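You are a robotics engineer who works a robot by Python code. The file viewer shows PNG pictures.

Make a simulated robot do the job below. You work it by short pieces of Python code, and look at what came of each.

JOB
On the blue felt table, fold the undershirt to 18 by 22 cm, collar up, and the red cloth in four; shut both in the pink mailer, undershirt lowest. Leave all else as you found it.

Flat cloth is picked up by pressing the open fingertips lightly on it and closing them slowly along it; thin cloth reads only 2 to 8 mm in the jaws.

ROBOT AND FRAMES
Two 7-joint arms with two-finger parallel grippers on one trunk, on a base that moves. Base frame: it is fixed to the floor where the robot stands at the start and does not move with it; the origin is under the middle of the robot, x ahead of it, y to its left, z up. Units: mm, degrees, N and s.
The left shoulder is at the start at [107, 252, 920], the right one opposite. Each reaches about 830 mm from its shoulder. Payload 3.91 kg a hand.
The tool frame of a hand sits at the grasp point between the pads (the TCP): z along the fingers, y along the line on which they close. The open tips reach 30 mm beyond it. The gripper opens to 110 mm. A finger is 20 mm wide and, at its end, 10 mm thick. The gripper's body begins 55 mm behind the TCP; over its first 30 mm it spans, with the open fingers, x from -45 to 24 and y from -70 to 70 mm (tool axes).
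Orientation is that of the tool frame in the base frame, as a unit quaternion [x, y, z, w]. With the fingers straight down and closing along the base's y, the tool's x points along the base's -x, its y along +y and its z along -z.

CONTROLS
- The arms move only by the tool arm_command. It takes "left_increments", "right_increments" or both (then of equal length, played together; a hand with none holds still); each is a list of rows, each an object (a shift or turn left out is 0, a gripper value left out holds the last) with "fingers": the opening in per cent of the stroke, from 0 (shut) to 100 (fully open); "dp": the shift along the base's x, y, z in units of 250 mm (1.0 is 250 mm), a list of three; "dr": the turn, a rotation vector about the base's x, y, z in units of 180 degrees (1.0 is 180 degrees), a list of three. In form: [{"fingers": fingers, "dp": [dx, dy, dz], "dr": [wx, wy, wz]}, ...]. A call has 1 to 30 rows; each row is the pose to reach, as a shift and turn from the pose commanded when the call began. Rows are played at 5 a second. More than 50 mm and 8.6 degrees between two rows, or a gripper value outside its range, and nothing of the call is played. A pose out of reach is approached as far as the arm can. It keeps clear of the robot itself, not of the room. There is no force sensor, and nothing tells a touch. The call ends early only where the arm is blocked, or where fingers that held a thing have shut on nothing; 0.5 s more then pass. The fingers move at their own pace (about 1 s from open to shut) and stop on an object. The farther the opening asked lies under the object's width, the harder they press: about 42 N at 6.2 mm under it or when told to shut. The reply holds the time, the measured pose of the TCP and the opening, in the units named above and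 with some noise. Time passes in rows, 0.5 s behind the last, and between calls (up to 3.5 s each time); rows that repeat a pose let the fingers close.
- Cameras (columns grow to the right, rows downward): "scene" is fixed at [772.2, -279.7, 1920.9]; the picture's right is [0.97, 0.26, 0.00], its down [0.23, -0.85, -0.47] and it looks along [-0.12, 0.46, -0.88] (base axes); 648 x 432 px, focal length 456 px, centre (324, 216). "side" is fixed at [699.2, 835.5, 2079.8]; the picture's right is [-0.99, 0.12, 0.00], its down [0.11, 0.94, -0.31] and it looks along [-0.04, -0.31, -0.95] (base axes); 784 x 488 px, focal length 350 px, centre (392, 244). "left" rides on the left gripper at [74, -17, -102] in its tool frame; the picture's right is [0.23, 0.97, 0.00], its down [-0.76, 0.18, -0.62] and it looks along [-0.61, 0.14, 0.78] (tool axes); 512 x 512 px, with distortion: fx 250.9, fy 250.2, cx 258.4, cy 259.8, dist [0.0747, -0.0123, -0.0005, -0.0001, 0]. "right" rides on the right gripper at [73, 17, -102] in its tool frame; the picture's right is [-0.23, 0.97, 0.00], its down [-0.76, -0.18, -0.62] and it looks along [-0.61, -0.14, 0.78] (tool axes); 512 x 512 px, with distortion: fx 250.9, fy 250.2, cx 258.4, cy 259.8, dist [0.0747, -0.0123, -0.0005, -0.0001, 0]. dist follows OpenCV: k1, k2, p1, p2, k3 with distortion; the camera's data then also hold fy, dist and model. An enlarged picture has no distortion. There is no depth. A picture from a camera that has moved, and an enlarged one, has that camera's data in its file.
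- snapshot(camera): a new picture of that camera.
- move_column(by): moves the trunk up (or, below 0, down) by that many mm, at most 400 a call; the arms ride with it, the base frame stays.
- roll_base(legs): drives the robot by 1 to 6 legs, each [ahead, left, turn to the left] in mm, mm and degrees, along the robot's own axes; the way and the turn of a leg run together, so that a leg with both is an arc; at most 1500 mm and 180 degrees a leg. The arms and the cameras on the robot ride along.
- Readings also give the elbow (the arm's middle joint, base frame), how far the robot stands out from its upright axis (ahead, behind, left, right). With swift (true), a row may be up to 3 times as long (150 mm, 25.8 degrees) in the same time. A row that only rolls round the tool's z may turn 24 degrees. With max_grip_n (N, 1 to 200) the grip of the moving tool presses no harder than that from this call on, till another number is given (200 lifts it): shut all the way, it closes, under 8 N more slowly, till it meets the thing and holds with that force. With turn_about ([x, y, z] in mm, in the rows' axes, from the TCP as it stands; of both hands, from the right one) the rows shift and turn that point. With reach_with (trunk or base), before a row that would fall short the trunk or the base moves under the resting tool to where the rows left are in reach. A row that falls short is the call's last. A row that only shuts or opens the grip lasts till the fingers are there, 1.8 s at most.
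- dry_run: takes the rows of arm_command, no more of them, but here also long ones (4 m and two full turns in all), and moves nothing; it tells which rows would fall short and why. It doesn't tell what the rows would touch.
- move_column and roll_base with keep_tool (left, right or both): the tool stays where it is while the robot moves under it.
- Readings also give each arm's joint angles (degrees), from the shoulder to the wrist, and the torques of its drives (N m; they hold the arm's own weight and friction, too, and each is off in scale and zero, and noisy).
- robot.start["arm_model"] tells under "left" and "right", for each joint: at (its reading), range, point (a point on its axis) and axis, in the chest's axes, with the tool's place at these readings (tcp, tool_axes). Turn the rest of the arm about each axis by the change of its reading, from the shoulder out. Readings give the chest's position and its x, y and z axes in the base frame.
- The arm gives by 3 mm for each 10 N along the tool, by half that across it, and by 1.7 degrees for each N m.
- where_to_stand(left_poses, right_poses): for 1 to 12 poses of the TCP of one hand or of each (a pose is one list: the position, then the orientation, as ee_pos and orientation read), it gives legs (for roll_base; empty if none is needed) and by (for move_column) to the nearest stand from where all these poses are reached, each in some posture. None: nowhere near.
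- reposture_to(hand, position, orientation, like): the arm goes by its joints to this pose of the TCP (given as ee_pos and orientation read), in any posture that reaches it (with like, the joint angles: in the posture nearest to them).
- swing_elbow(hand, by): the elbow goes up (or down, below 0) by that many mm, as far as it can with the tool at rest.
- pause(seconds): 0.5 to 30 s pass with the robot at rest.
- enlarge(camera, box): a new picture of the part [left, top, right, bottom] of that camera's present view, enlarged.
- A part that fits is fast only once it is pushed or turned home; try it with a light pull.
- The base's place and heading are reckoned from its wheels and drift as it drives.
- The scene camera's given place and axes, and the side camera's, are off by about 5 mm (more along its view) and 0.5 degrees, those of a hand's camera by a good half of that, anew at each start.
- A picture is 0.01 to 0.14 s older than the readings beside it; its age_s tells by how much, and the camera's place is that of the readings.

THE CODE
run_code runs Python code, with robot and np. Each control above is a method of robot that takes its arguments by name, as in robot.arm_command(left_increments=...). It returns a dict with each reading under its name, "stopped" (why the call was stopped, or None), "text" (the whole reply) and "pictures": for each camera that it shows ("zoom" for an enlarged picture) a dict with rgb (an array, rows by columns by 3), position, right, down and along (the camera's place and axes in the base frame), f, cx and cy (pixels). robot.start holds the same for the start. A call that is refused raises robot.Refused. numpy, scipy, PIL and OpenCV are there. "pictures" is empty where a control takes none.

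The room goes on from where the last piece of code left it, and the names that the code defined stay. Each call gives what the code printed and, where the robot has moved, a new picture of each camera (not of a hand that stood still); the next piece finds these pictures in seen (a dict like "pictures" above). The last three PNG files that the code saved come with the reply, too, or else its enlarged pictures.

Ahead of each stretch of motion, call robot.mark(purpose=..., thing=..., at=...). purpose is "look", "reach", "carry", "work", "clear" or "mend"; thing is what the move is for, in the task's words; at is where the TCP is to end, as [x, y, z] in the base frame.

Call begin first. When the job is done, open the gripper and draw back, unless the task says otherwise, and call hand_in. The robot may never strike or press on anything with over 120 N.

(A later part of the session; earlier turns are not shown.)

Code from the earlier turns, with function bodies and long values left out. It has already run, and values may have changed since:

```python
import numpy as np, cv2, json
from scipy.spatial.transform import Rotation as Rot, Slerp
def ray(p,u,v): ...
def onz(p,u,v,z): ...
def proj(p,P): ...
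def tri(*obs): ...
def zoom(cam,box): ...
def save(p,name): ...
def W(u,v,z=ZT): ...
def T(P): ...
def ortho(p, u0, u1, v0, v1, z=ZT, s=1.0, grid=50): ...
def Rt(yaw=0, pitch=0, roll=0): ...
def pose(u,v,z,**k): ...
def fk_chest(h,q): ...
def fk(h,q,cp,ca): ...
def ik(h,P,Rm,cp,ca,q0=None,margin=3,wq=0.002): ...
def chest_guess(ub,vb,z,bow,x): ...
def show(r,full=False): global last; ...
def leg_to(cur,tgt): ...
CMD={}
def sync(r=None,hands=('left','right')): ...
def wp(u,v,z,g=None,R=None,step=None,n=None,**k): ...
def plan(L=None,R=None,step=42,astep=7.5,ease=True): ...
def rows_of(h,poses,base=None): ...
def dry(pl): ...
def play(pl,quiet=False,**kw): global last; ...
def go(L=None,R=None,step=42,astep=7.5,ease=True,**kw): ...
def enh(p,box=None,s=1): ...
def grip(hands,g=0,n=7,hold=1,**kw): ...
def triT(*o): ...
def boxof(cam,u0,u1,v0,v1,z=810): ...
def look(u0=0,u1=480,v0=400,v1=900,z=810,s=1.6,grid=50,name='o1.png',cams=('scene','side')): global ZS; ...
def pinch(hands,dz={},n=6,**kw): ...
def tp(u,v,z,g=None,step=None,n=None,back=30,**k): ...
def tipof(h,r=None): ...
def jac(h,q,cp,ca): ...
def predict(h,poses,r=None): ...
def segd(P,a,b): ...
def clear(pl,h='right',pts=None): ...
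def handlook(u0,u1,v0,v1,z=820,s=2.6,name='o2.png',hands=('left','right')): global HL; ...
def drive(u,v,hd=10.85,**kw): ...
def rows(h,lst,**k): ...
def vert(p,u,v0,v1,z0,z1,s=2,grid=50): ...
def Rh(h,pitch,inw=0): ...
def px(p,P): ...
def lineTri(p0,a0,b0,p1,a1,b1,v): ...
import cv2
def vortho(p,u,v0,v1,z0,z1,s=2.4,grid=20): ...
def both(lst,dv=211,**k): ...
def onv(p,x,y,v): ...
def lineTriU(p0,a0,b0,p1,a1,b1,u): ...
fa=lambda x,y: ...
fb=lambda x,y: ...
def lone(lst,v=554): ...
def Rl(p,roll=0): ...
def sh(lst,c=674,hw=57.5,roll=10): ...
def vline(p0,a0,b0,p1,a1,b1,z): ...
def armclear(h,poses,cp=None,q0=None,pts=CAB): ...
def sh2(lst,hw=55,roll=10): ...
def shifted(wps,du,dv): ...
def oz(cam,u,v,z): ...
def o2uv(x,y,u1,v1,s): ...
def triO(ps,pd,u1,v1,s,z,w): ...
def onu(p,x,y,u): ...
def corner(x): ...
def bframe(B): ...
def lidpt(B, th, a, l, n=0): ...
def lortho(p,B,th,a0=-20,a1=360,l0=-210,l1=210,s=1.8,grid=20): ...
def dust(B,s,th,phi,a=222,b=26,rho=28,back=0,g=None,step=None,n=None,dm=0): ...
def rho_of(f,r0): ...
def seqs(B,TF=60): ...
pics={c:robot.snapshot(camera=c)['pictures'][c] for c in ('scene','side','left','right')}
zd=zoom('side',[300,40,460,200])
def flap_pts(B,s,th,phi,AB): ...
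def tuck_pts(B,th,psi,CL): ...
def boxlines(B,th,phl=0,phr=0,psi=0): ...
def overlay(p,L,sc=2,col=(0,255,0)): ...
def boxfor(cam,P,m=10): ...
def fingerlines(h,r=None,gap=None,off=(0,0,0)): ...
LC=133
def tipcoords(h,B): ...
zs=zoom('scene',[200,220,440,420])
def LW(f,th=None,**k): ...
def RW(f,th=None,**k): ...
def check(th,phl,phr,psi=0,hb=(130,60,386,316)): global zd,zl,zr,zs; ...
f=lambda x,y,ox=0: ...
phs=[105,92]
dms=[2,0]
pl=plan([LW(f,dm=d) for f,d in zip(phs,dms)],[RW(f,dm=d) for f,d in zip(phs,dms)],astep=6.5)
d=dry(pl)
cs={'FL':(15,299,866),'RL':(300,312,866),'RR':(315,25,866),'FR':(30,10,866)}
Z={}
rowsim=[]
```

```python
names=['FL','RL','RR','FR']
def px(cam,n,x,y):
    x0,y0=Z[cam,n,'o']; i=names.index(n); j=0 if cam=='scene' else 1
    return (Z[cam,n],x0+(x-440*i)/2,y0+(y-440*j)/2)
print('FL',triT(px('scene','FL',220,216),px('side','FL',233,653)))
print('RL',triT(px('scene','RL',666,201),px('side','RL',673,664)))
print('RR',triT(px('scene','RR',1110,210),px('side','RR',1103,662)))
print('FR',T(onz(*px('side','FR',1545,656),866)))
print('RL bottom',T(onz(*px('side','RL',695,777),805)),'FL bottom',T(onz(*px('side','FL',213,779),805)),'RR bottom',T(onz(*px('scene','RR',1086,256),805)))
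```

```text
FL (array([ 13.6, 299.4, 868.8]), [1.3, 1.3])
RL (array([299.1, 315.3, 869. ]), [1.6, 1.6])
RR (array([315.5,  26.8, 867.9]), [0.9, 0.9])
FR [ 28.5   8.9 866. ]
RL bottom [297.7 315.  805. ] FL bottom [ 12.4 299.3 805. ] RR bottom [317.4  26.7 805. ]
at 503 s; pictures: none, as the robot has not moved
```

```python
BF=dict(H=np.array([304,171,867.]),yaw=3.3); TH0=62.2
OFF={'left':np.array([-10,3,0.]),'right':np.array([-7.5,-2,0.])}
def Bh(h,B=None):
    B=B or BF; return dict(H=B['H']+OFF[h],yaw=B['yaw'])
def lidframe(B,th):
    o,Rw=bframe(B); t=np.radians(th)
    ea=Rw.apply([-np.cos(t),0,np.sin(t)]); en=Rw.apply([-np.sin(t),0,-np.cos(t)]); el=Rw.apply([0,1,0])
    M=np.stack([ea,el,en],1)   # columns a,l,n
    return o,M
def inlid(h,B,th,c=None):
    c=c or CMD[h]; o,M=lidframe(Bh(h,B),th)
    return M.T@(c['p']-o), M.T@c['R'].as_matrix()
def fromlid(h,B,th,x,A,**k):
    o,M=lidframe(Bh(h,B),th)
    return dict(p=o+M@x,R=Rot.from_matrix(M@A),**k)
def foldmore(x,A,s,d):
    # turn about the dust crease by d degrees (inward)
    c,sn=np.cos(np.radians(d)),np.sin(np.radians(d))
    Q=np.array([[1,0,0],[0,c,-s*sn],[0,s*sn,c]]); o=np.array([0,s*LC,0])
    return o+Q@(x-o),Q@A
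print(np.linalg.det(lidframe(BF,30)[1]))
G={h:inlid(h,BF,TH0) for h in('left','right')}
for h in G: print(h,'tip',G[h][0]+30*G[h][1][:,2]); print(G[h][1].round(2))
def lower(th_end=22,du=25,dyaw=-2.5,dphi=5,N=8):
    out={'left':[],'right':[]}
    for k in range(1,N+1):
        f=k/N; th=TH0+(th_end-TH0)*f; g=np.clip((f-.3)/.7,0,1)
        B=dict(H=BF['H']+np.array([du*g,dyaw*g*2.5,0]),yaw=BF['yaw']+dyaw*g)
        for h,s in(('left',1),('right',-1)):
            x,A=foldmore(*G[h],s,dphi*min(1,f*2.5)); out[h].append(fromlid(h,B,th,x,A))
    return out,B
o,B2=lower(); pl=plan(o['left'],o['right'],step=30,astep=5); d=dry(pl); print(d['text'][:900]); print(armclear('right',pl['right'])[0])
oL=predict('left',pl['left'],last); oR=predict('right',pl['right'],last)
for (q,e,w1,t),(q2,e2,w2,t2) in list(zip(oL,oR))[::3]+[(oL[-1],oR[-1])]:
    print(np.round(q).astype(int),np.round(e),np.round(w1),'|',np.round(q2).astype(int),np.round(e2),np.round(w2))
for h in o:
    c=o[h][-1]; print(h,'tcp',T(c['p']),'cam',T(c['p']+c['R'].apply([74,-17 if h=='left' else 17,-102])))
print(robot.start['arm_model']['left']['range'],robot.start['arm_model']['right']['range'])
```

```text
1.0
left tip [212.80776197 135.7968319   23.79313906]
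[[-0.5  -0.02 -0.86]
 [-0.01  1.   -0.02]
 [ 0.86 -0.01 -0.5 ]]
right tip [ 218.50466805 -127.84643094   38.43257946]
[[-0.52 -0.02 -0.86]
 [ 0.06  1.   -0.06]
 [ 0.85 -0.08 -0.51]]
dry 10 rows: every row is in reach
every row is in reach
[161, 174, 187, 201, 213, 223, 230, 236, 240, 242]
[  41    3  -62  118  -25 -103   57] [-84. 552. 985.] [ -32.  295. 1147.] | [ 31  61 -43 140   6 -73  69] [-195. -223. 1103.] [ -32.   36. 1142.]
[ 35   7 -74 116 -44 -97  71] [-117.  572.  964.] [ -83.  283. 1068.] | [ 14  60 -45 139 -29 -66  86] [-245. -217. 1074.] [ -82.   45. 1061.]
[ 33  10 -83 106 -61 -90  86] [-134.  593.  956.] [-106.  286.  974.] | [  3  53 -47 127 -63 -61 106] [-284. -192. 1038.] [-107.   50.  964.]
[ 32  10 -88  92 -74 -89 101] [-140.  592.  953.] [-107.  291.  893.] | [  2  46 -50 111 -87 -63 125] [-292. -161. 1007.] [-110.   54.  881.]
[ 32  10 -88  92 -74 -89 101] [-140.  592.  953.] [-107.  291.  893.] | [  2  46 -50 111 -87 -63 125] [-292. -161. 1007.] [-110.   54.  881.]
left tcp [ 81.2 297.5 920.2] cam [ -8.4 271.3 833.9]
right tcp [ 76.9  37.8 909.3] cam [-10.6  73.3 824.2]
[[-66.0, 170.0], [-23.0, 147.0], [-147.0, 147.0], [2.0, 144.0], [-164.0, 164.0], [-115.0, 115.0], [-172.0, 172.0]] [[-66.0, 170.0], [-23.0, 147.0], [-147.0, 147.0], [2.0, 144.0], [-164.0, 164.0], [-115.0, 115.0], [-172.0, 172.0]]
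at 503 s; pictures: scene, side
```

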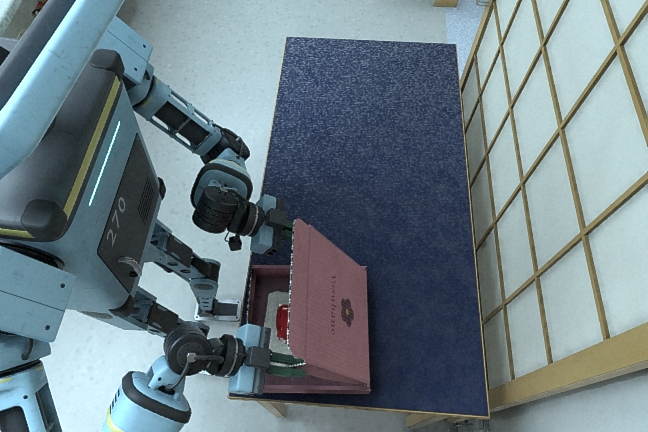

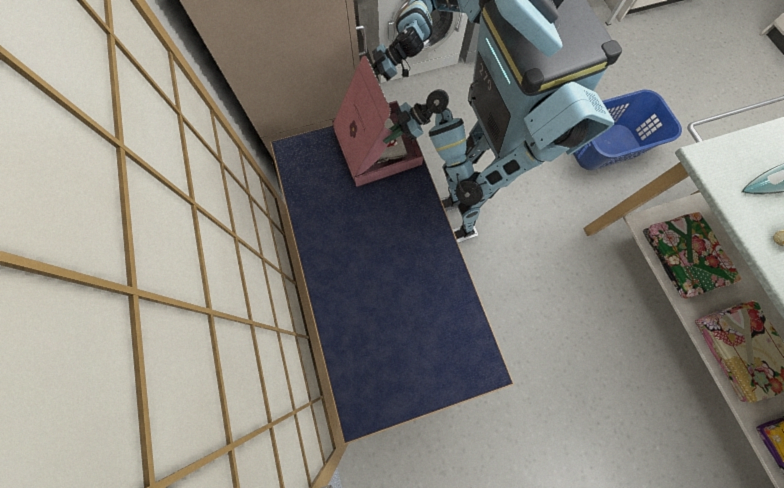

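```python
def tuck(B,th,psi,c=35,ov=19,tau=0,back=0,lag=0,dm=0,g=None,step=None,n=None):
    o,M=lidframe(B,th); ea,el,en=M.T; f=np.radians(psi); t=np.radians(tau); f2=np.radians(psi+lag)
    ec=np.cos(f)*ea+np.sin(f)*en; m=-np.sin(f)*ea+np.cos(f)*en; e2=np.cos(f2)*ea+np.sin(f2)*en
    z=-el*np.cos(t)+e2*np.sin(t); x=-e2*np.cos(t)-el*np.sin(t); y=np.cross(z,x)
    tip=o+279*ea+c*ec+(129-ov)*el+dm*m
    return dict(p=tip-(30+back)*z,R=Rot.from_matrix(np.stack([x,y,z],1)),g=g,step=step,n=n)
def lower(th_end=23,du=25,dyaw=-2.5,dphi=5,N=8):
    out={'left':[],'right':[]}; Bs=[]
    for k in range(1,N+1):
        f=k/N; th=TH0+(th_end-TH0)*f; g=np.clip((f-.3)/.7,0,1); e=min(1,f*2.5)
        B=dict(H=BF['H']+np.array([du*g,dyaw*g*2.5,0]),yaw=BF['yaw']+dyaw*g); Bs.append((B,th))
        x,A=foldmore(*G['left'],1,dphi*e); out['left'].append(fromlid('left',B,th,x,A))
        x,A=foldmore(*G['right'],-1,0); w0=fromlid('right',B,th,x,A)
        w1=dust(Bh('right',B),-1,th,97,a=219,b=27,rho=22,dm=2); e=min(1,f*1.6)
        out['right'].append(dict(p=w0['p']+(w1['p']-w0['p'])*e,R=Rot.from_rotvec((w1['R']*w0['R'].inv()).as_rotvec()*e)*w0['R']))
    return out,Bs
o,Bs=lower(); B2=Bs[-1][0]; Bl=Bh('left',B2)
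for h in o:
    c=o[h][-1]; print(h,'tcp',T(c['p']),'cam',T(c['p']+c['R'].apply([74,-17 if h=='left' else 17,-102])))
c=o['left'][-1]
seq=o['left']+[dict(p=c['p']-60*c['R'].as_matrix()[:,2],R=c['R']),tuck(Bl,23,0,back=70),tuck(Bl,23,0)]+[tuck(Bl,23,p) for p in(25,50,75,100)]+[tuck(Bl,t,100,lag=7) for t in(16,9)]
pl=plan(seq,o['right'],step=45,astep=8); print(len(pl['left']))
oL=predict('left',pl['left'],last)
for (q,e,w1,t) in oL[::3]+[oL[-1]]: print(np.round(q).astype(int),np.round(e),np.round(w1),np.round(t))
```

```text
left tcp [ 82.2 297.6 924.3] cam [ -8.9 271.2 839.6]
right tcp [ 81.4  33.  928.7] cam [-21.2  61.5 859.2]
38
[  40    3  -64  119  -27 -103   59] [-89. 555. 981.] [ -41.  293. 1137.] [ 127.  300. 1049.]
[ 33  10 -82 108 -59 -91  84] [-134.  592.  956.] [-103.  286.  987.] [ 86. 296. 972.]
[ 27  11 -92  97 -79 -93  98] [-169.  596.  943.] [-165.  292.  892.] [ 23. 296. 917.]
[  36   23 -100  104  -85  -82   95] [-133.  664.  973.] [-149.  370.  880.] [ 24. 313. 933.]
[  47   34 -108  109  -93  -68   95] [ -99.  723. 1023.] [-113.  446.  887.] [ 25. 331. 950.]
[  61   42 -116  112 -104  -54  101] [ -72.  765. 1087.] [-61. 509. 914.] [ 26. 348. 966.]
[  79   46 -126  113 -122  -43  114] [ -47.  785. 1158.] [ -4. 551. 961.] [ 27. 365. 982.]
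[  83   38 -124  112 -124  -33  115] [ -10.  745. 1170.] [ 25. 498. 990.] [ 28. 308. 990.]
[  78   38 -119  110 -129  -31   95] [ -19.  746. 1148.] [ 23. 494. 976.] [ 26. 304. 976.]
[  73   38 -115  107 -136  -30   76] [ -28.  747. 1130.] [ 26. 494. 962.] [ 28. 304. 962.]
[  69   38 -111  104 -144  -30   59] [ -36.  746. 1114.] [ 34. 494. 951.] [ 37. 304. 951.]
[  66   38 -106  100 -152  -31   43] [ -42.  744. 1102.] [ 46. 494. 944.] [ 49. 304. 944.]
[  57   35 -102   92 -161  -34   22] [ -60.  730. 1064.] [ 41. 494. 893.] [ 44. 304. 893.]
[  55   34 -101   88 -162  -36   19] [ -65.  723. 1054.] [ 40. 494. 876.] [ 42. 304. 876.]
at 503 s; pictures: none, as the robot has not moved
```

```python
robot.mark(purpose='work',thing='lower the lid of the pink mailer, dust flaps inside',at=[float(x) for x in o['left'][-1]['p']])
go([dict(g=1,n=1)],None)
for w in o['left']: w['g']=1
pl=plan(o['left'][:5],o['right'][:5],step=30,astep=5); d=dry(pl)
if 'every row' in d['text']:
    play(pl); BF0=BF; BF=Bs[4][0]; print(Bs[4]); check(Bs[4][1],95,95,hb=(130,0,386,300))
```

```text
left at [ 140.5  300.9 1060.1] err [-0.1 -1.   0.1] 0.5 gap 2.1 q [42, 2, -60, 118, -21, -105, 55] tq [13.66, -4.55, 0.8, 4.42]
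  t 503.6 chest [-300.2  312.3 1259.7]
dry 7 rows: every row is in reach
left at [ 88.1 294.8 982.3] err [ 0.1 -1.4  0.3] 0.3 gap 6.1 q [34, 10, -80, 110, -55, -92, 81] tq [8.74, -2.88, 0.19, 5.27]
right at [ 94.8  31.3 987.3] err [ 0.2 -0.4 -0.8] 0.1 gap 6.9 q [10, 61, -45, 137, -33, -61, 91] tq [5.78, 6.75, 5.09, 5.43]
  t 505.6 chest [-300.   312.3 1259.8]
({'H': array([315.60714286, 168.09821429, 867.        ]), 'yaw': np.float64(2.1392857142857142)}, 37.7)
at 506 s; pictures: scene, right, left, side, o2.png, o1.png, o3.png
```

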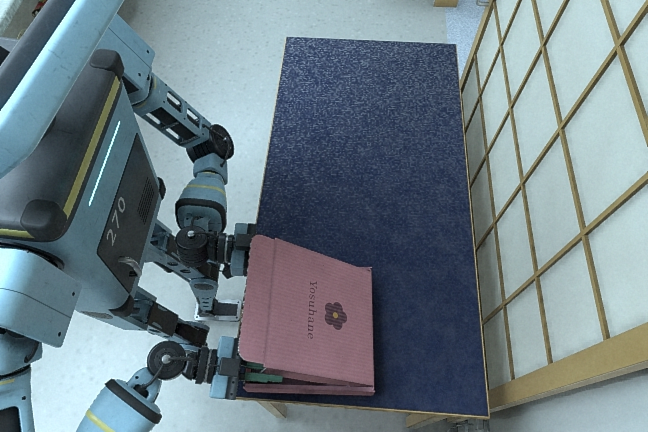

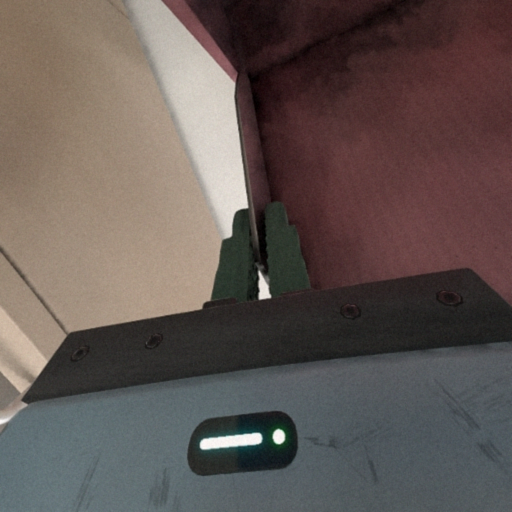

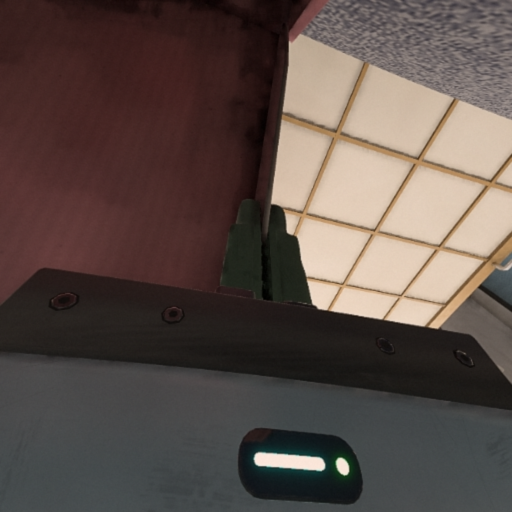

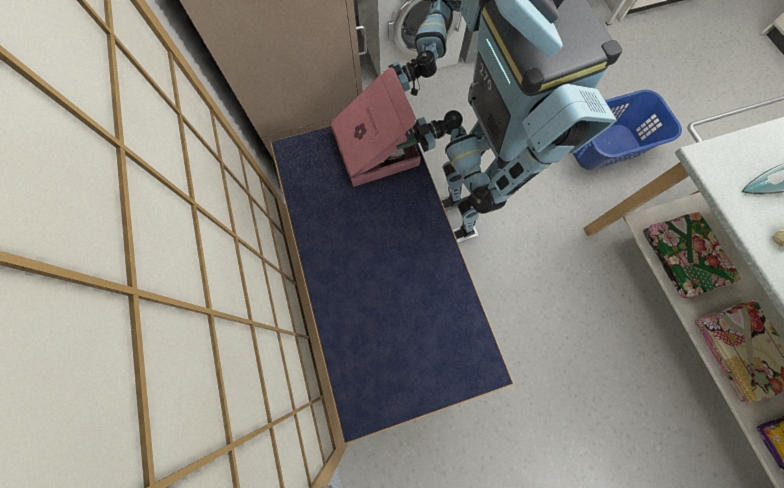

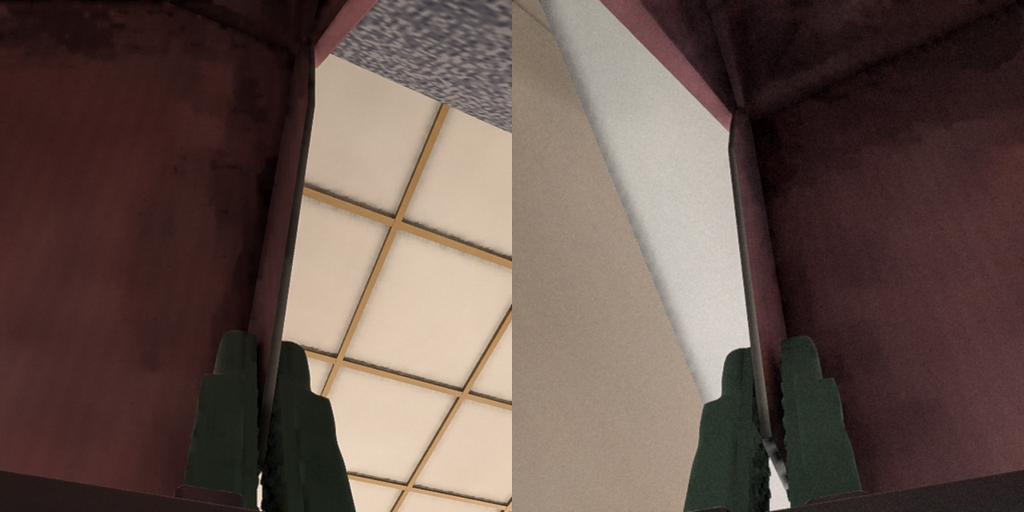

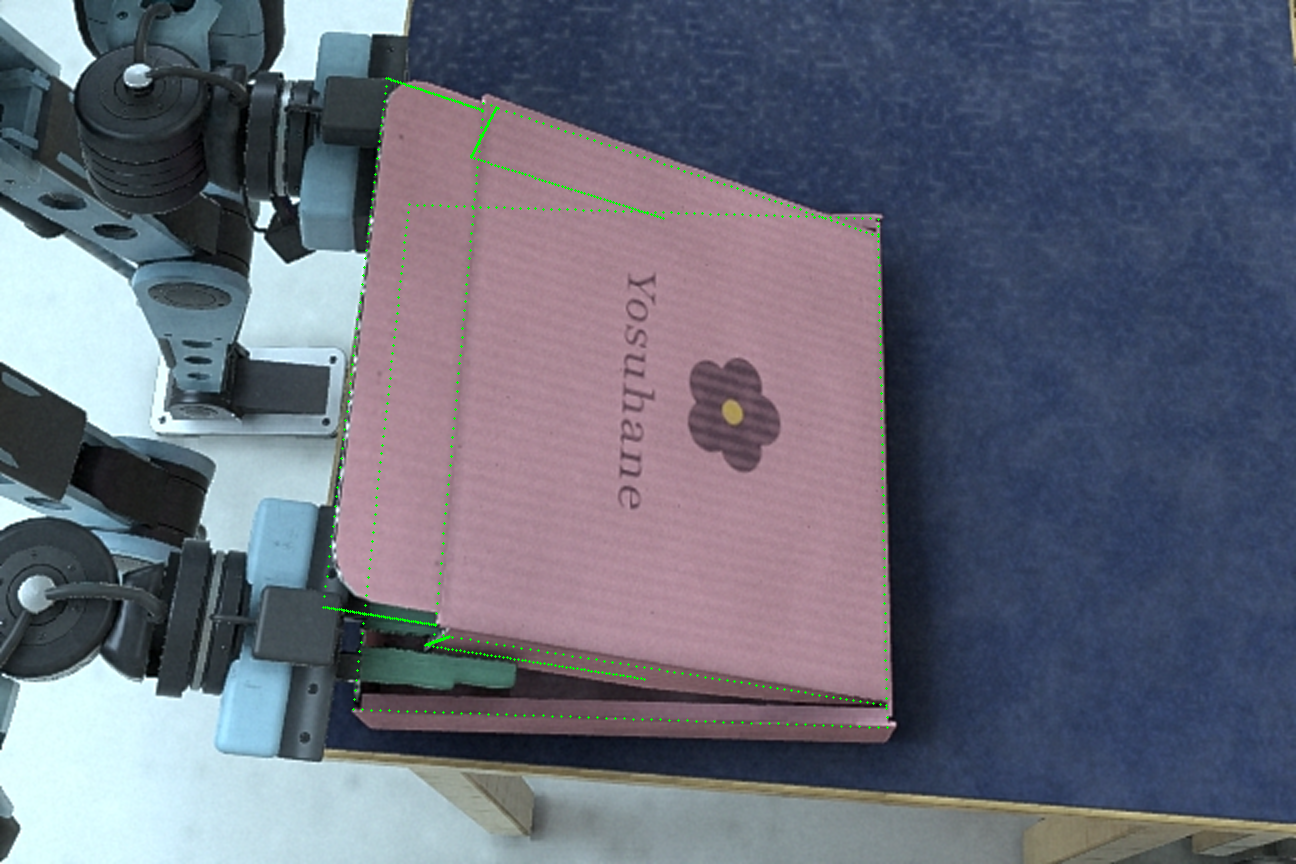

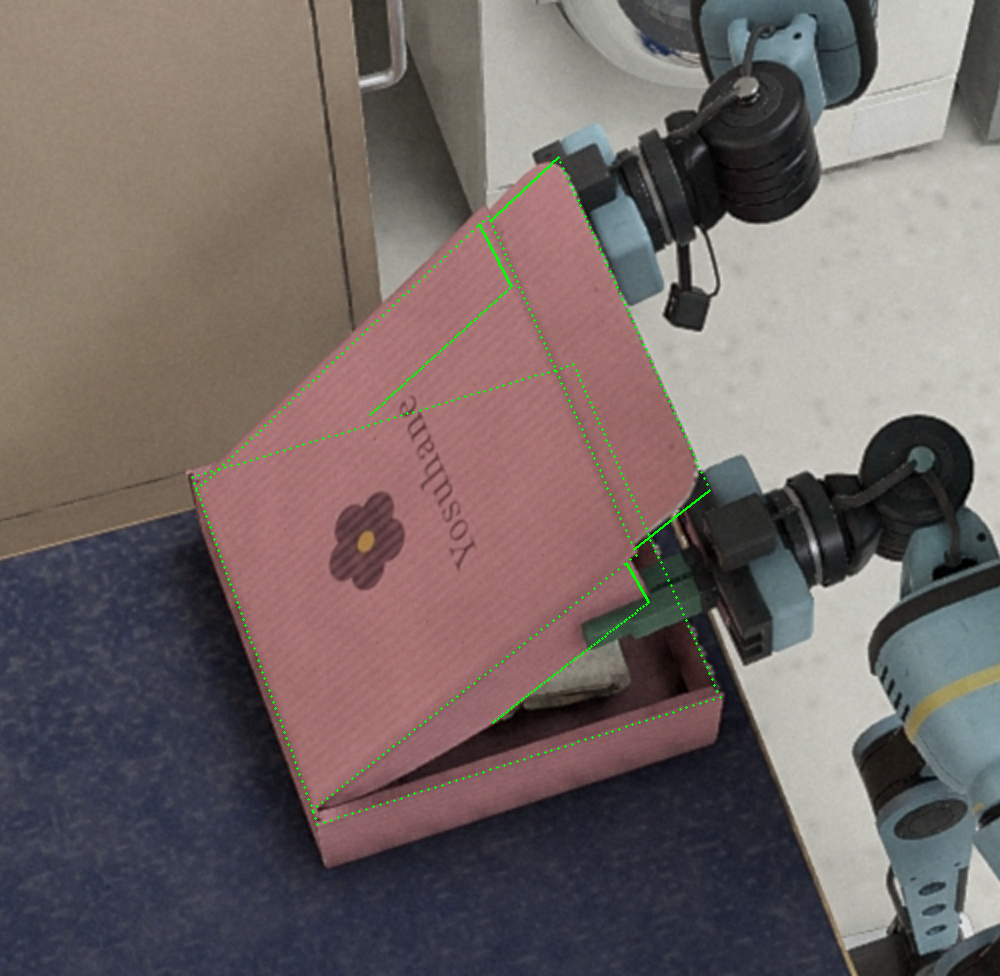

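```python
r=robot.snapshot(camera='left'); print(r['text'][:600]); print([x['g'] for x in pl['left']])
a=zoom('left',[220,0,340,120])['rgb']; b=zoom('right',[180,20,300,140])['rgb']; c_=zoom('left',[200,180,330,310])['rgb']
def gam(im,g=.6): return (255*(im/255.)**g).astype(np.uint8)
save(gam(np.hstack([a,b,c_])),'o2.png')
```

```text
taken
[np.float64(1.0), np.float64(1.0), np.float64(1.0), np.float64(1.0), np.float64(1.0), np.float64(1.0), np.float64(1.0)]
at 506 s; pictures: o2.png
```

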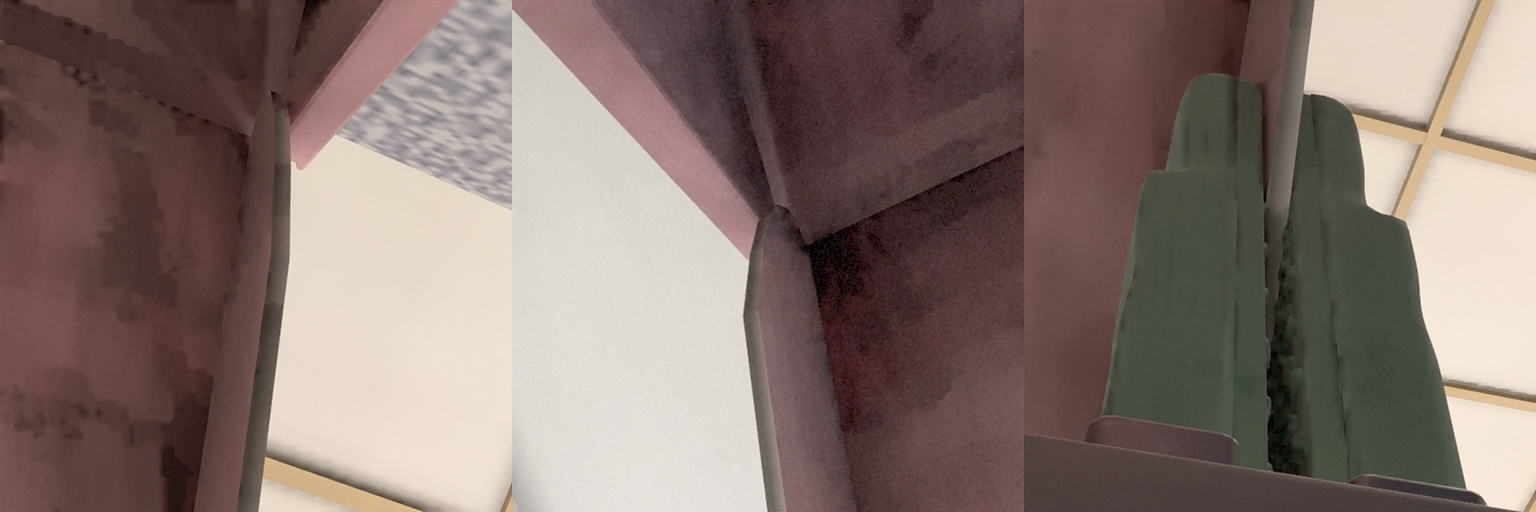

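```python
def rows_of(h,poses,base=None):
    c=base or CMD[h]; out=[]; g=c['g']
    for x in poses:
        r=dict(dp=[float(a) for a in (x['p']-c['p'])/250],dr=[float(a) for a in (x['R']*c['R'].inv()).as_rotvec()/np.pi])
        if abs(x['g']-g)>1e-6: r['fingers']=float(np.clip(x['g']/1.1,0,100)); g=x['g']
        out.append(r)
    return out
pl=plan(o['left'][5:],o['right'][5:],step=20,astep=4); d=dry(pl)
if 'every row' in d['text']:
    play(pl); BF=Bs[-1][0]; print(Bs[-1]); check(Bs[-1][1],95,95,hb=(130,0,386,300))
```

```text
dry 5 rows: every row is in reach
left at [ 82.4 295.8 924.2] err [ 0.2 -1.8 -0.1] 0.9 gap 2.1 q [32, 10, -88, 94, -73, -89, 99] tq [9.14, -3.01, 0.25, 6.09]
right at [ 81.1  32.7 928.1] err [-0.3 -0.3 -0.6] 0.1 gap 7.1 q [2, 52, -48, 121, -71, -58, 113] tq [4.52, 6.34, 4.52, 5.35]
  t 507.8 chest [-300.   312.3 1259.8]
({'H': array([329.  , 164.75, 867.  ]), 'yaw': np.float64(0.7999999999999998)}, 23.0)
at 508 s; pictures: scene, right, left, side, o2.png, o1.png, o3.png
```

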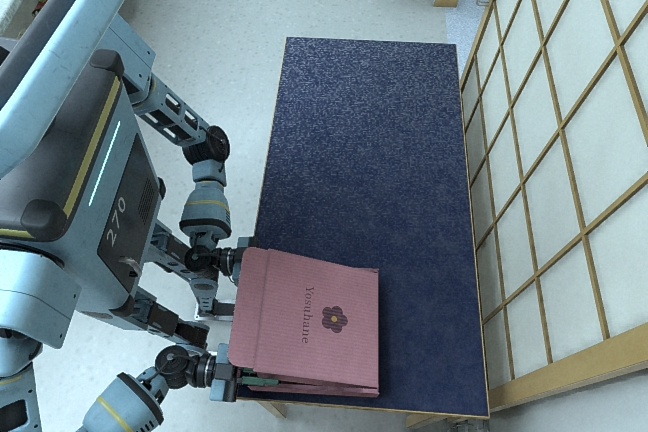

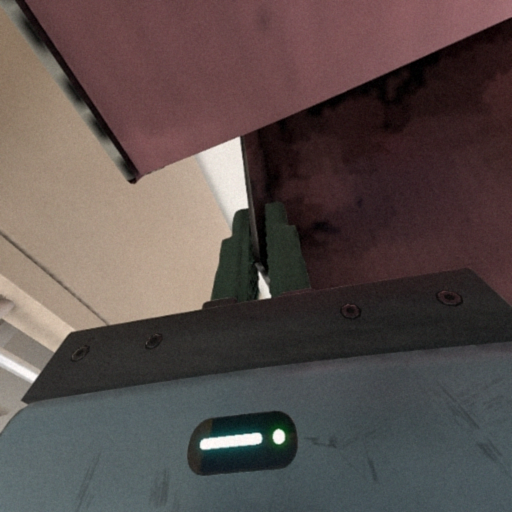

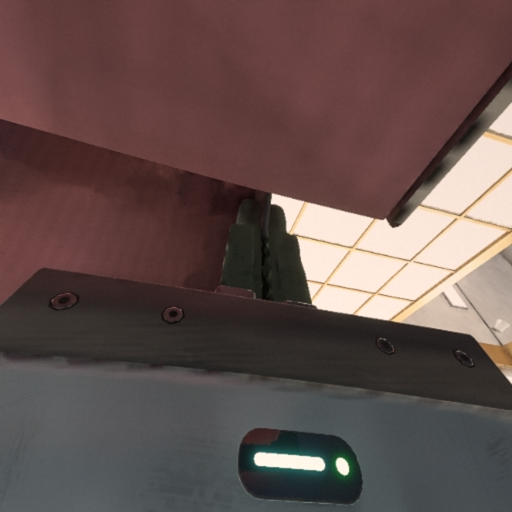

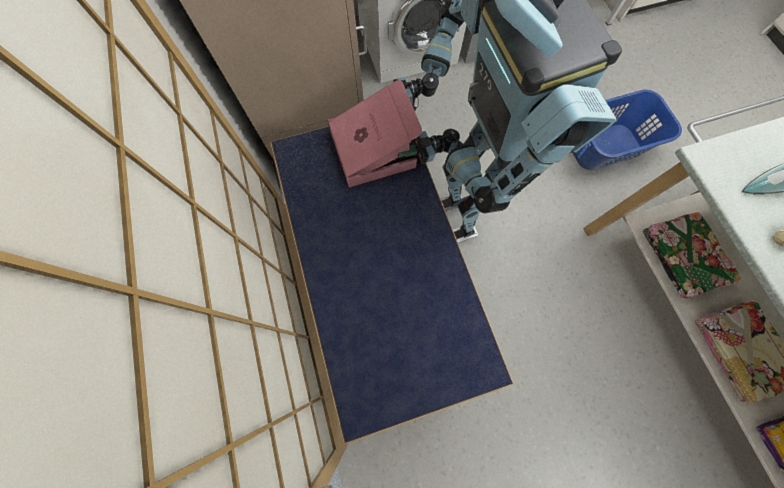

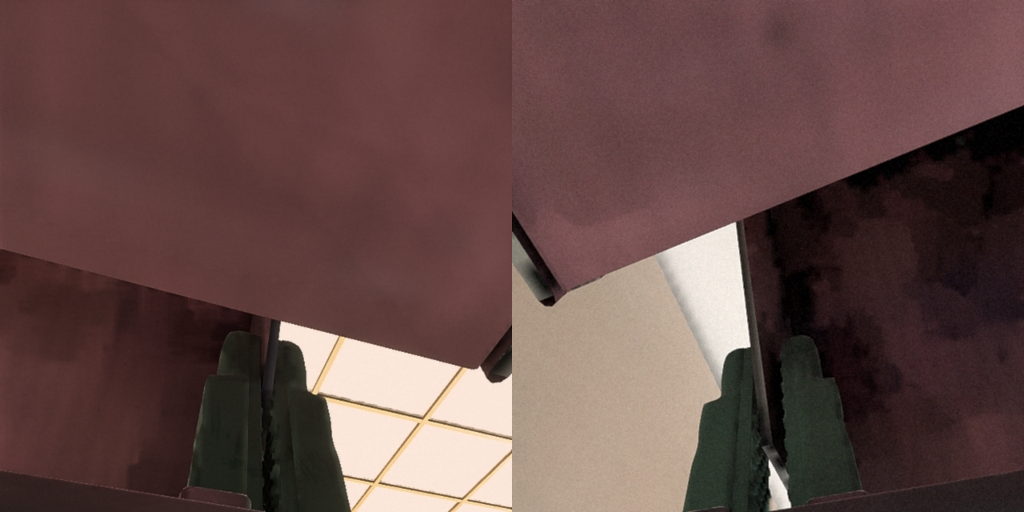

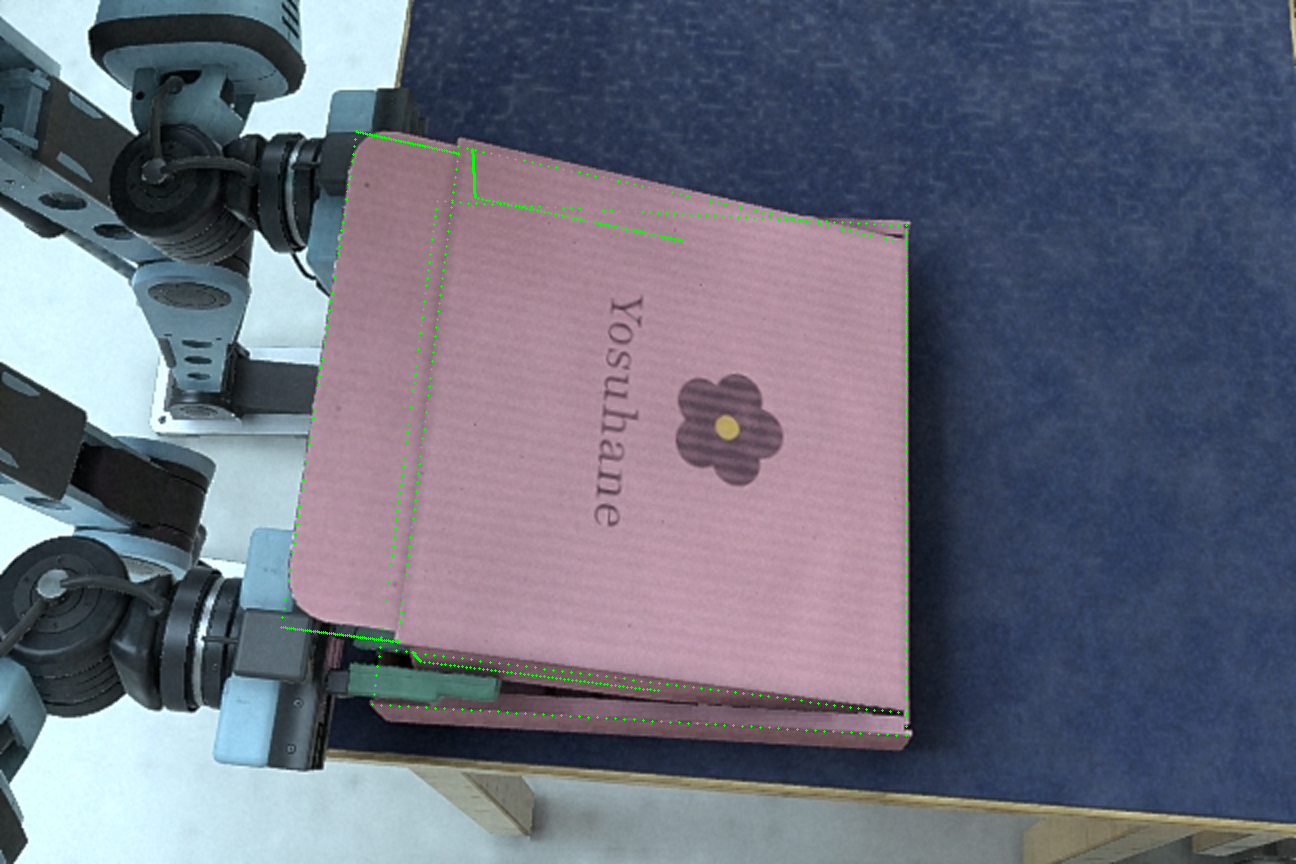

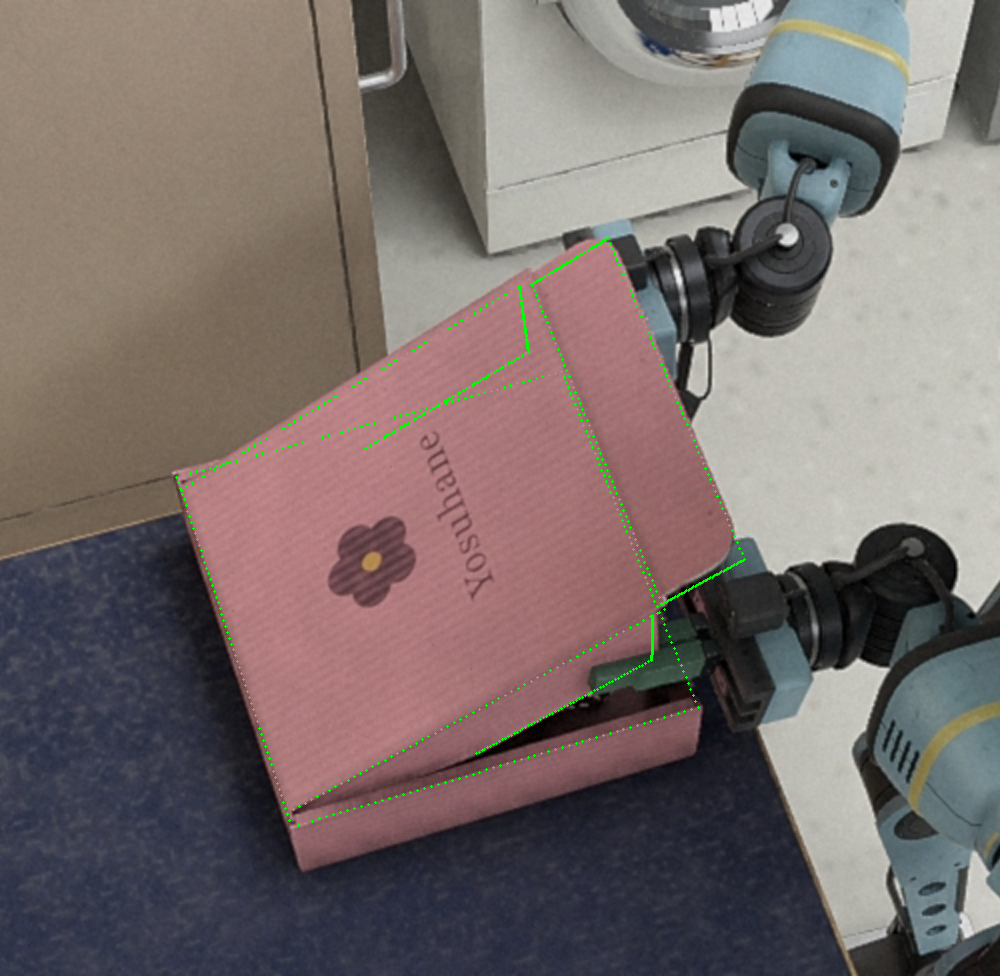

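```python
def fortho(p,B,s,th,phi,a0=-10,a1=300,b0=-15,b1=85,sc=4):
    As=np.arange(a0,a1,1/sc); Bs_=np.arange(b0,b1,1/sc); Am,Bm=np.meshgrid(As,Bs_)
    o_,M=lidframe(B,th); ea,el,en=M.T; f=np.radians(phi); eb=s*np.cos(f)*el+np.sin(f)*en
    P=o_+s*(LC+2)*el+Am.reshape(-1,1)*ea+Bm.reshape(-1,1)*eb
    q=proj(p,P).astype(np.float32)
    im=cv2.remap(np.ascontiguousarray(p['rgb']),q[:,0].reshape(Am.shape),q[:,1].reshape(Am.shape),cv2.INTER_CUBIC)
    for a in range(0,a1,20):
        x=int((a-a0)*sc); im[:,x:x+1]=(im[:,x:x+1]*.7+np.array([70,70,0])).astype(np.uint8); cv2.putText(im,str(a),(x+2,12),0,.4,(0,255,0),1)
    for b in range(0,b1,20):
        y=int((b-b0)*sc); im[y:y+1]=(im[y:y+1]*.7+np.array([70,70,0])).astype(np.uint8); cv2.putText(im,str(b),(2,y-2),0,.4,(0,255,0),1)
    return im
za=zoom('side',boxfor('side',flap_pts(BF,1,24,90,[(0,0),(280,0),(280,110),(0,60)]),5)); zb=zoom('scene',boxfor('scene',flap_pts(BF,-1,24,90,[(0,0),(280,0),(280,110),(0,60)]),5))
save(cv2.resize(za['rgb'],None,fx=2,fy=2,interpolation=cv2.INTER_CUBIC),'o1.png'); save(cv2.resize(zb['rgb'],None,fx=2.4,fy=2.4,interpolation=cv2.INTER_CUBIC)[250:800],'o2.png')
save(np.vstack([fortho(za,BF,1,24,93),fortho(zb,BF,-1,24,93)]),'o3.png')
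```

```text
at 508 s; pictures: o1.png, o2.png, o3.png
```

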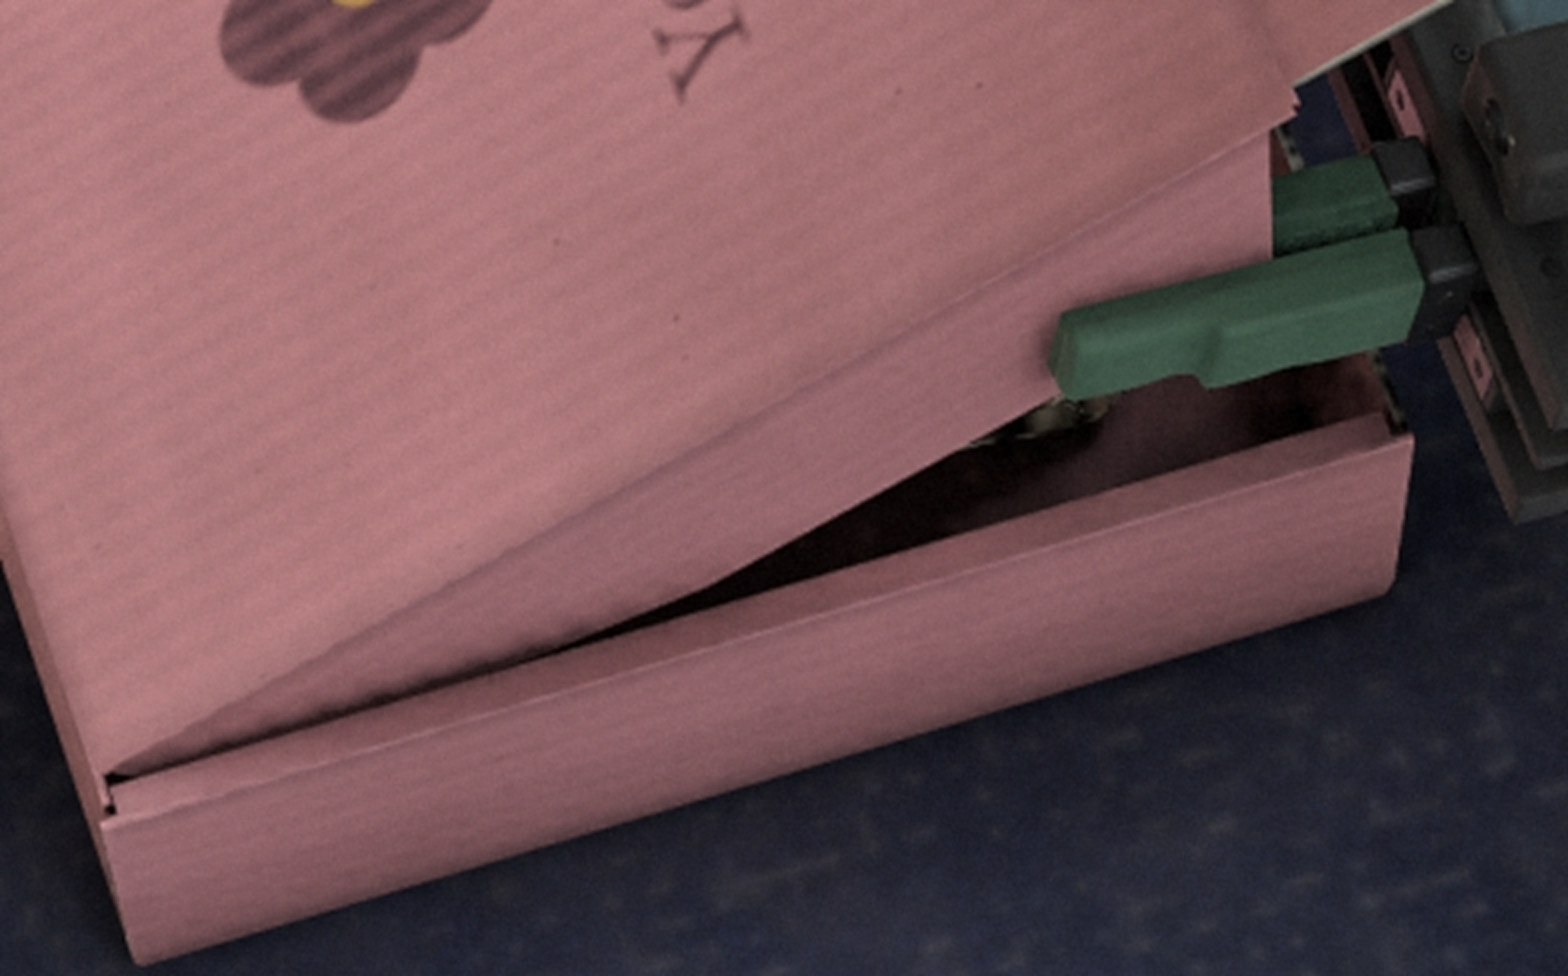

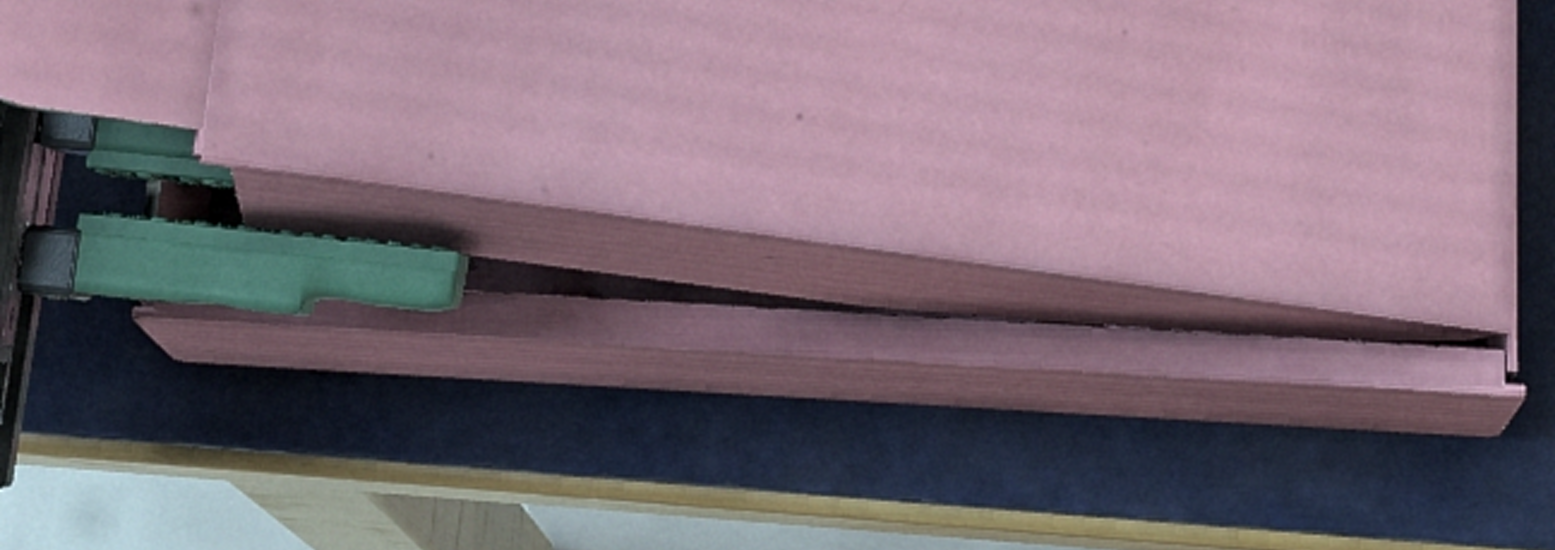

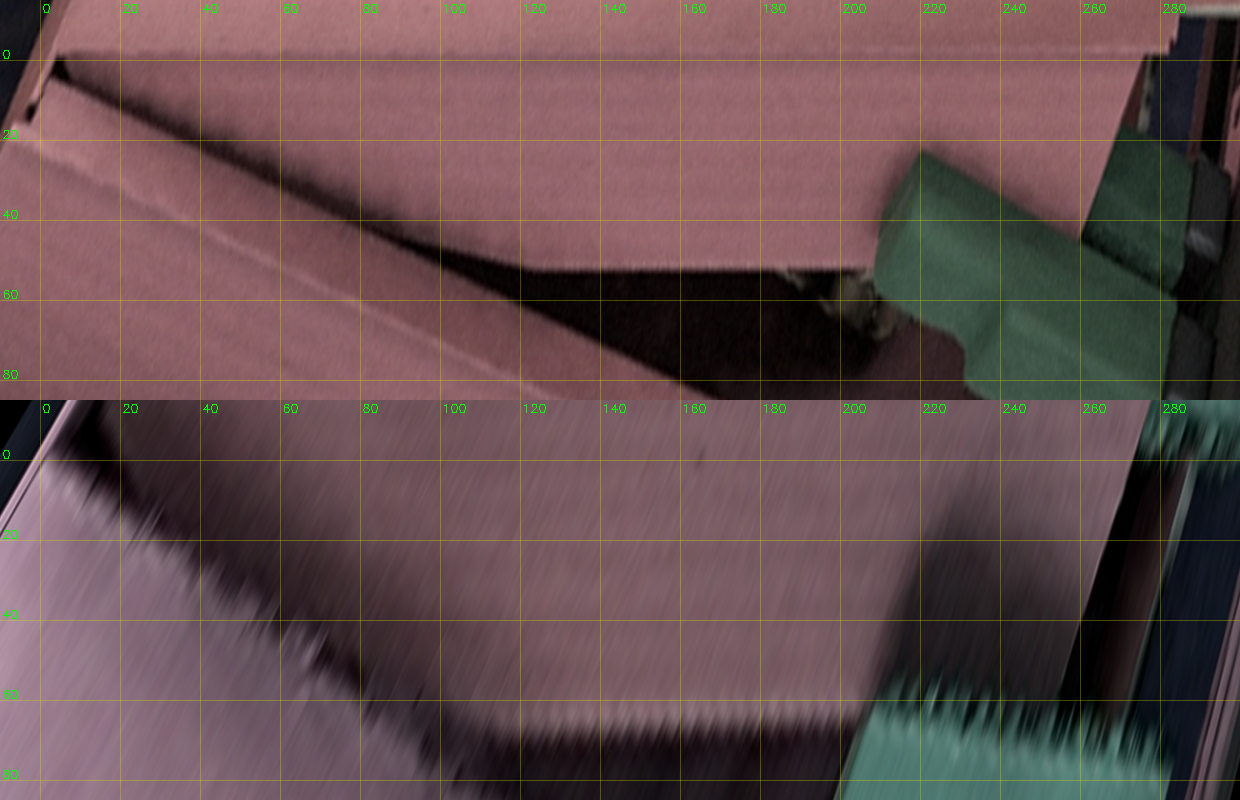

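```python
f=lambda x,y,ox=0:((x+ox+.5)/2-.5,(y+.5)/2-.5)
print('crease L',triT((zs,*f(459,139)),(zd,*f(661,607,300))),'crease R',triT((zs,*f(394,643)),(zd,*f(529,268,300))))
print('mark on tuck',triT((zs,*f(367,186)),(zd,*f(702,513,300))))
TH1=24; TH2=20
xr,Ar=inlid('right',BF,TH1)
Rlow=[fromlid('right',BF,t,xr,Ar) for t in(22,TH2)]
Bl=Bh('left'); c=CMD['left']; zt=c['R'].as_matrix()[:,2]
pre=tuck(Bl,TH2,5,back=55,g=30)
w1=dict(p=c['p']-12*zt,R=c['R'],g=14,n=2); w2=dict(p=c['p']-72*zt+W(0,12,0)-W(0,0,0),R=c['R'],g=16)
mid=Rot.from_rotvec((pre['R']*c['R'].inv()).as_rotvec()*.35)*c['R']
w3=dict(p=W(*(T(w2['p'])+[0,62,18])),R=mid,g=22)
pl=plan([w1,w2,w3,pre],Rlow)
for x in pl['left']:
    R_=x['R']; print('tip',T(x['p']+R_.apply([0,0,30])),'cam',T(x['p']+R_.apply([74,-17,-102])),'rail',T(x['p']+R_.apply([0,66,-55])),T(x['p']+R_.apply([0,-66,-55])),round(x['g'],1))
print([T(p) for p in tuck_pts(Bl,TH2,5,[(0,129),(57,129)])],[T(p) for p in flap_pts(Bl,1,TH2,90,[(274,0),(254,55)])])
d=dry(pl)
```

```text
crease L (array([ 72. , 295.9, 981.7]), [1.0, 1.0]) crease R (array([ 74.5,  29.6, 987.5]), [0.2, 0.2])
mark on tuck (array([  31.9,  255. , 1005.6]), [1.9, 1.9])
tip [108.8 298.5 927.7] cam [-12.1 271.1 839.2] rail [ 22.9 361.3 911.4] [ 26.1 229.8 922.4] 4.4
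tip [103.  298.3 927. ] cam [-17.8 270.9 838.4] rail [ 17.2 361.1 910.7] [ 20.4 229.6 921.6] 10.7
tip [ 81.4 301.3 924.2] cam [-39.4 273.9 835.6] rail [ -4.4 364.1 907.9] [ -1.3 232.6 918.8] 14.6
tip [ 41.9 307.9 919.1] cam [-78.9 280.6 830.6] rail [-43.9 370.7 902.8] [-40.8 239.2 913.8] 16.0
tip [ 40.2 316.6 923.9] cam [-76.5 305.2 826.8] rail [-39.5 387.  907.5] [-46.8 255.2 908.7] 17.1
tip [ 39.6 325.3 928.8] cam [-71.1 330.5 824.4] rail [-33.3 402.9 913.3] [-50.7 272.4 903.8] 18.2
tip [ 38.7 334.  933.5] cam [-64.4 355.8 823.5] rail [-26.9 418.2 919.8] [-53.6 290.6 899.1] 19.3
tip [ 37.4 342.6 937.8] cam [-56.3 380.7 824. ] rail [-20.5 432.7 927. ] [-55.5 309.5 894.8] 20.4
tip [ 35.9 351.3 941.9] cam [-47.1 405.2 826.1] rail [-14.1 446.3 934.7] [-56.3 329.1 891. ] 21.5
tip [ 34.7 352.9 946. ] cam [-36.2 421.7 830. ] rail [ -7.4 452.  943.3] [-55.5 342.1 888.2] 22.5
tip [ 33.6 349.3 949.9] cam [-24.2 431.9 835.7] rail [-5.000e-01  4.514e+02  9.525e+02] [-53.1 350.1 886.2] 23.3
tip [ 32.4 345.9 953.5] cam [-11.4 441.  842.9] rail [  6.1 449.9 962.1] [-49.8 358.3 885.1] 24.1
tip [ 31.  342.6 956.8] cam [  1.9 448.8 851.6] rail [ 12.2 447.5 971.9] [-45.4 366.7 884.9] 24.9
tip [ 29.5 339.6 959.8] cam [ 15.4 455.2 861.7] rail [ 17.8 444.3 981.9] [-40.  375.  885.6] 25.6
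tip [ 27.8 336.9 962.5] cam [ 29.1 460.1 873.1] rail [ 22.9 440.2 992. ] [-33.8 383.1 887.3] 26.4
tip [ 26.2 334.4 964.9] cam [ 42.7 463.4 885.6] rail [  27.2  435.4 1002.1] [-26.7 390.9 890.1] 27.2
tip [ 24.5 332.3 967.1] cam [ 55.9 465.  899.2] rail [  30.9  429.9 1012. ] [-18.9 398.2 893.9] 28.0
tip [ 22.9 330.5 969. ] cam [ 68.7 464.8 913.7] rail [  33.8  423.7 1021.7] [-10.5 404.9 898.8] 28.8
tip [ 21.4 329.1 970.8] cam [ 80.8 462.9 928.9] rail [  35.9  417.  1031.1] [ -1.6 410.9 904.7] 29.6
tip [ 20.7 328.6 971.5] cam [ 86.  461.5 935.9] rail [  36.6  413.8 1035.2] [  2.5 413.4 907.7] 30.0
[array([ 55.1, 293.1, 962.4]), array([ -0. , 292.3, 977.2])] [array([ 59.7, 297.1, 960.7]), array([ 59.7, 297.1, 902.2])]
dry 20 rows: every row is in reach
at 508 s; pictures: scene, side
```

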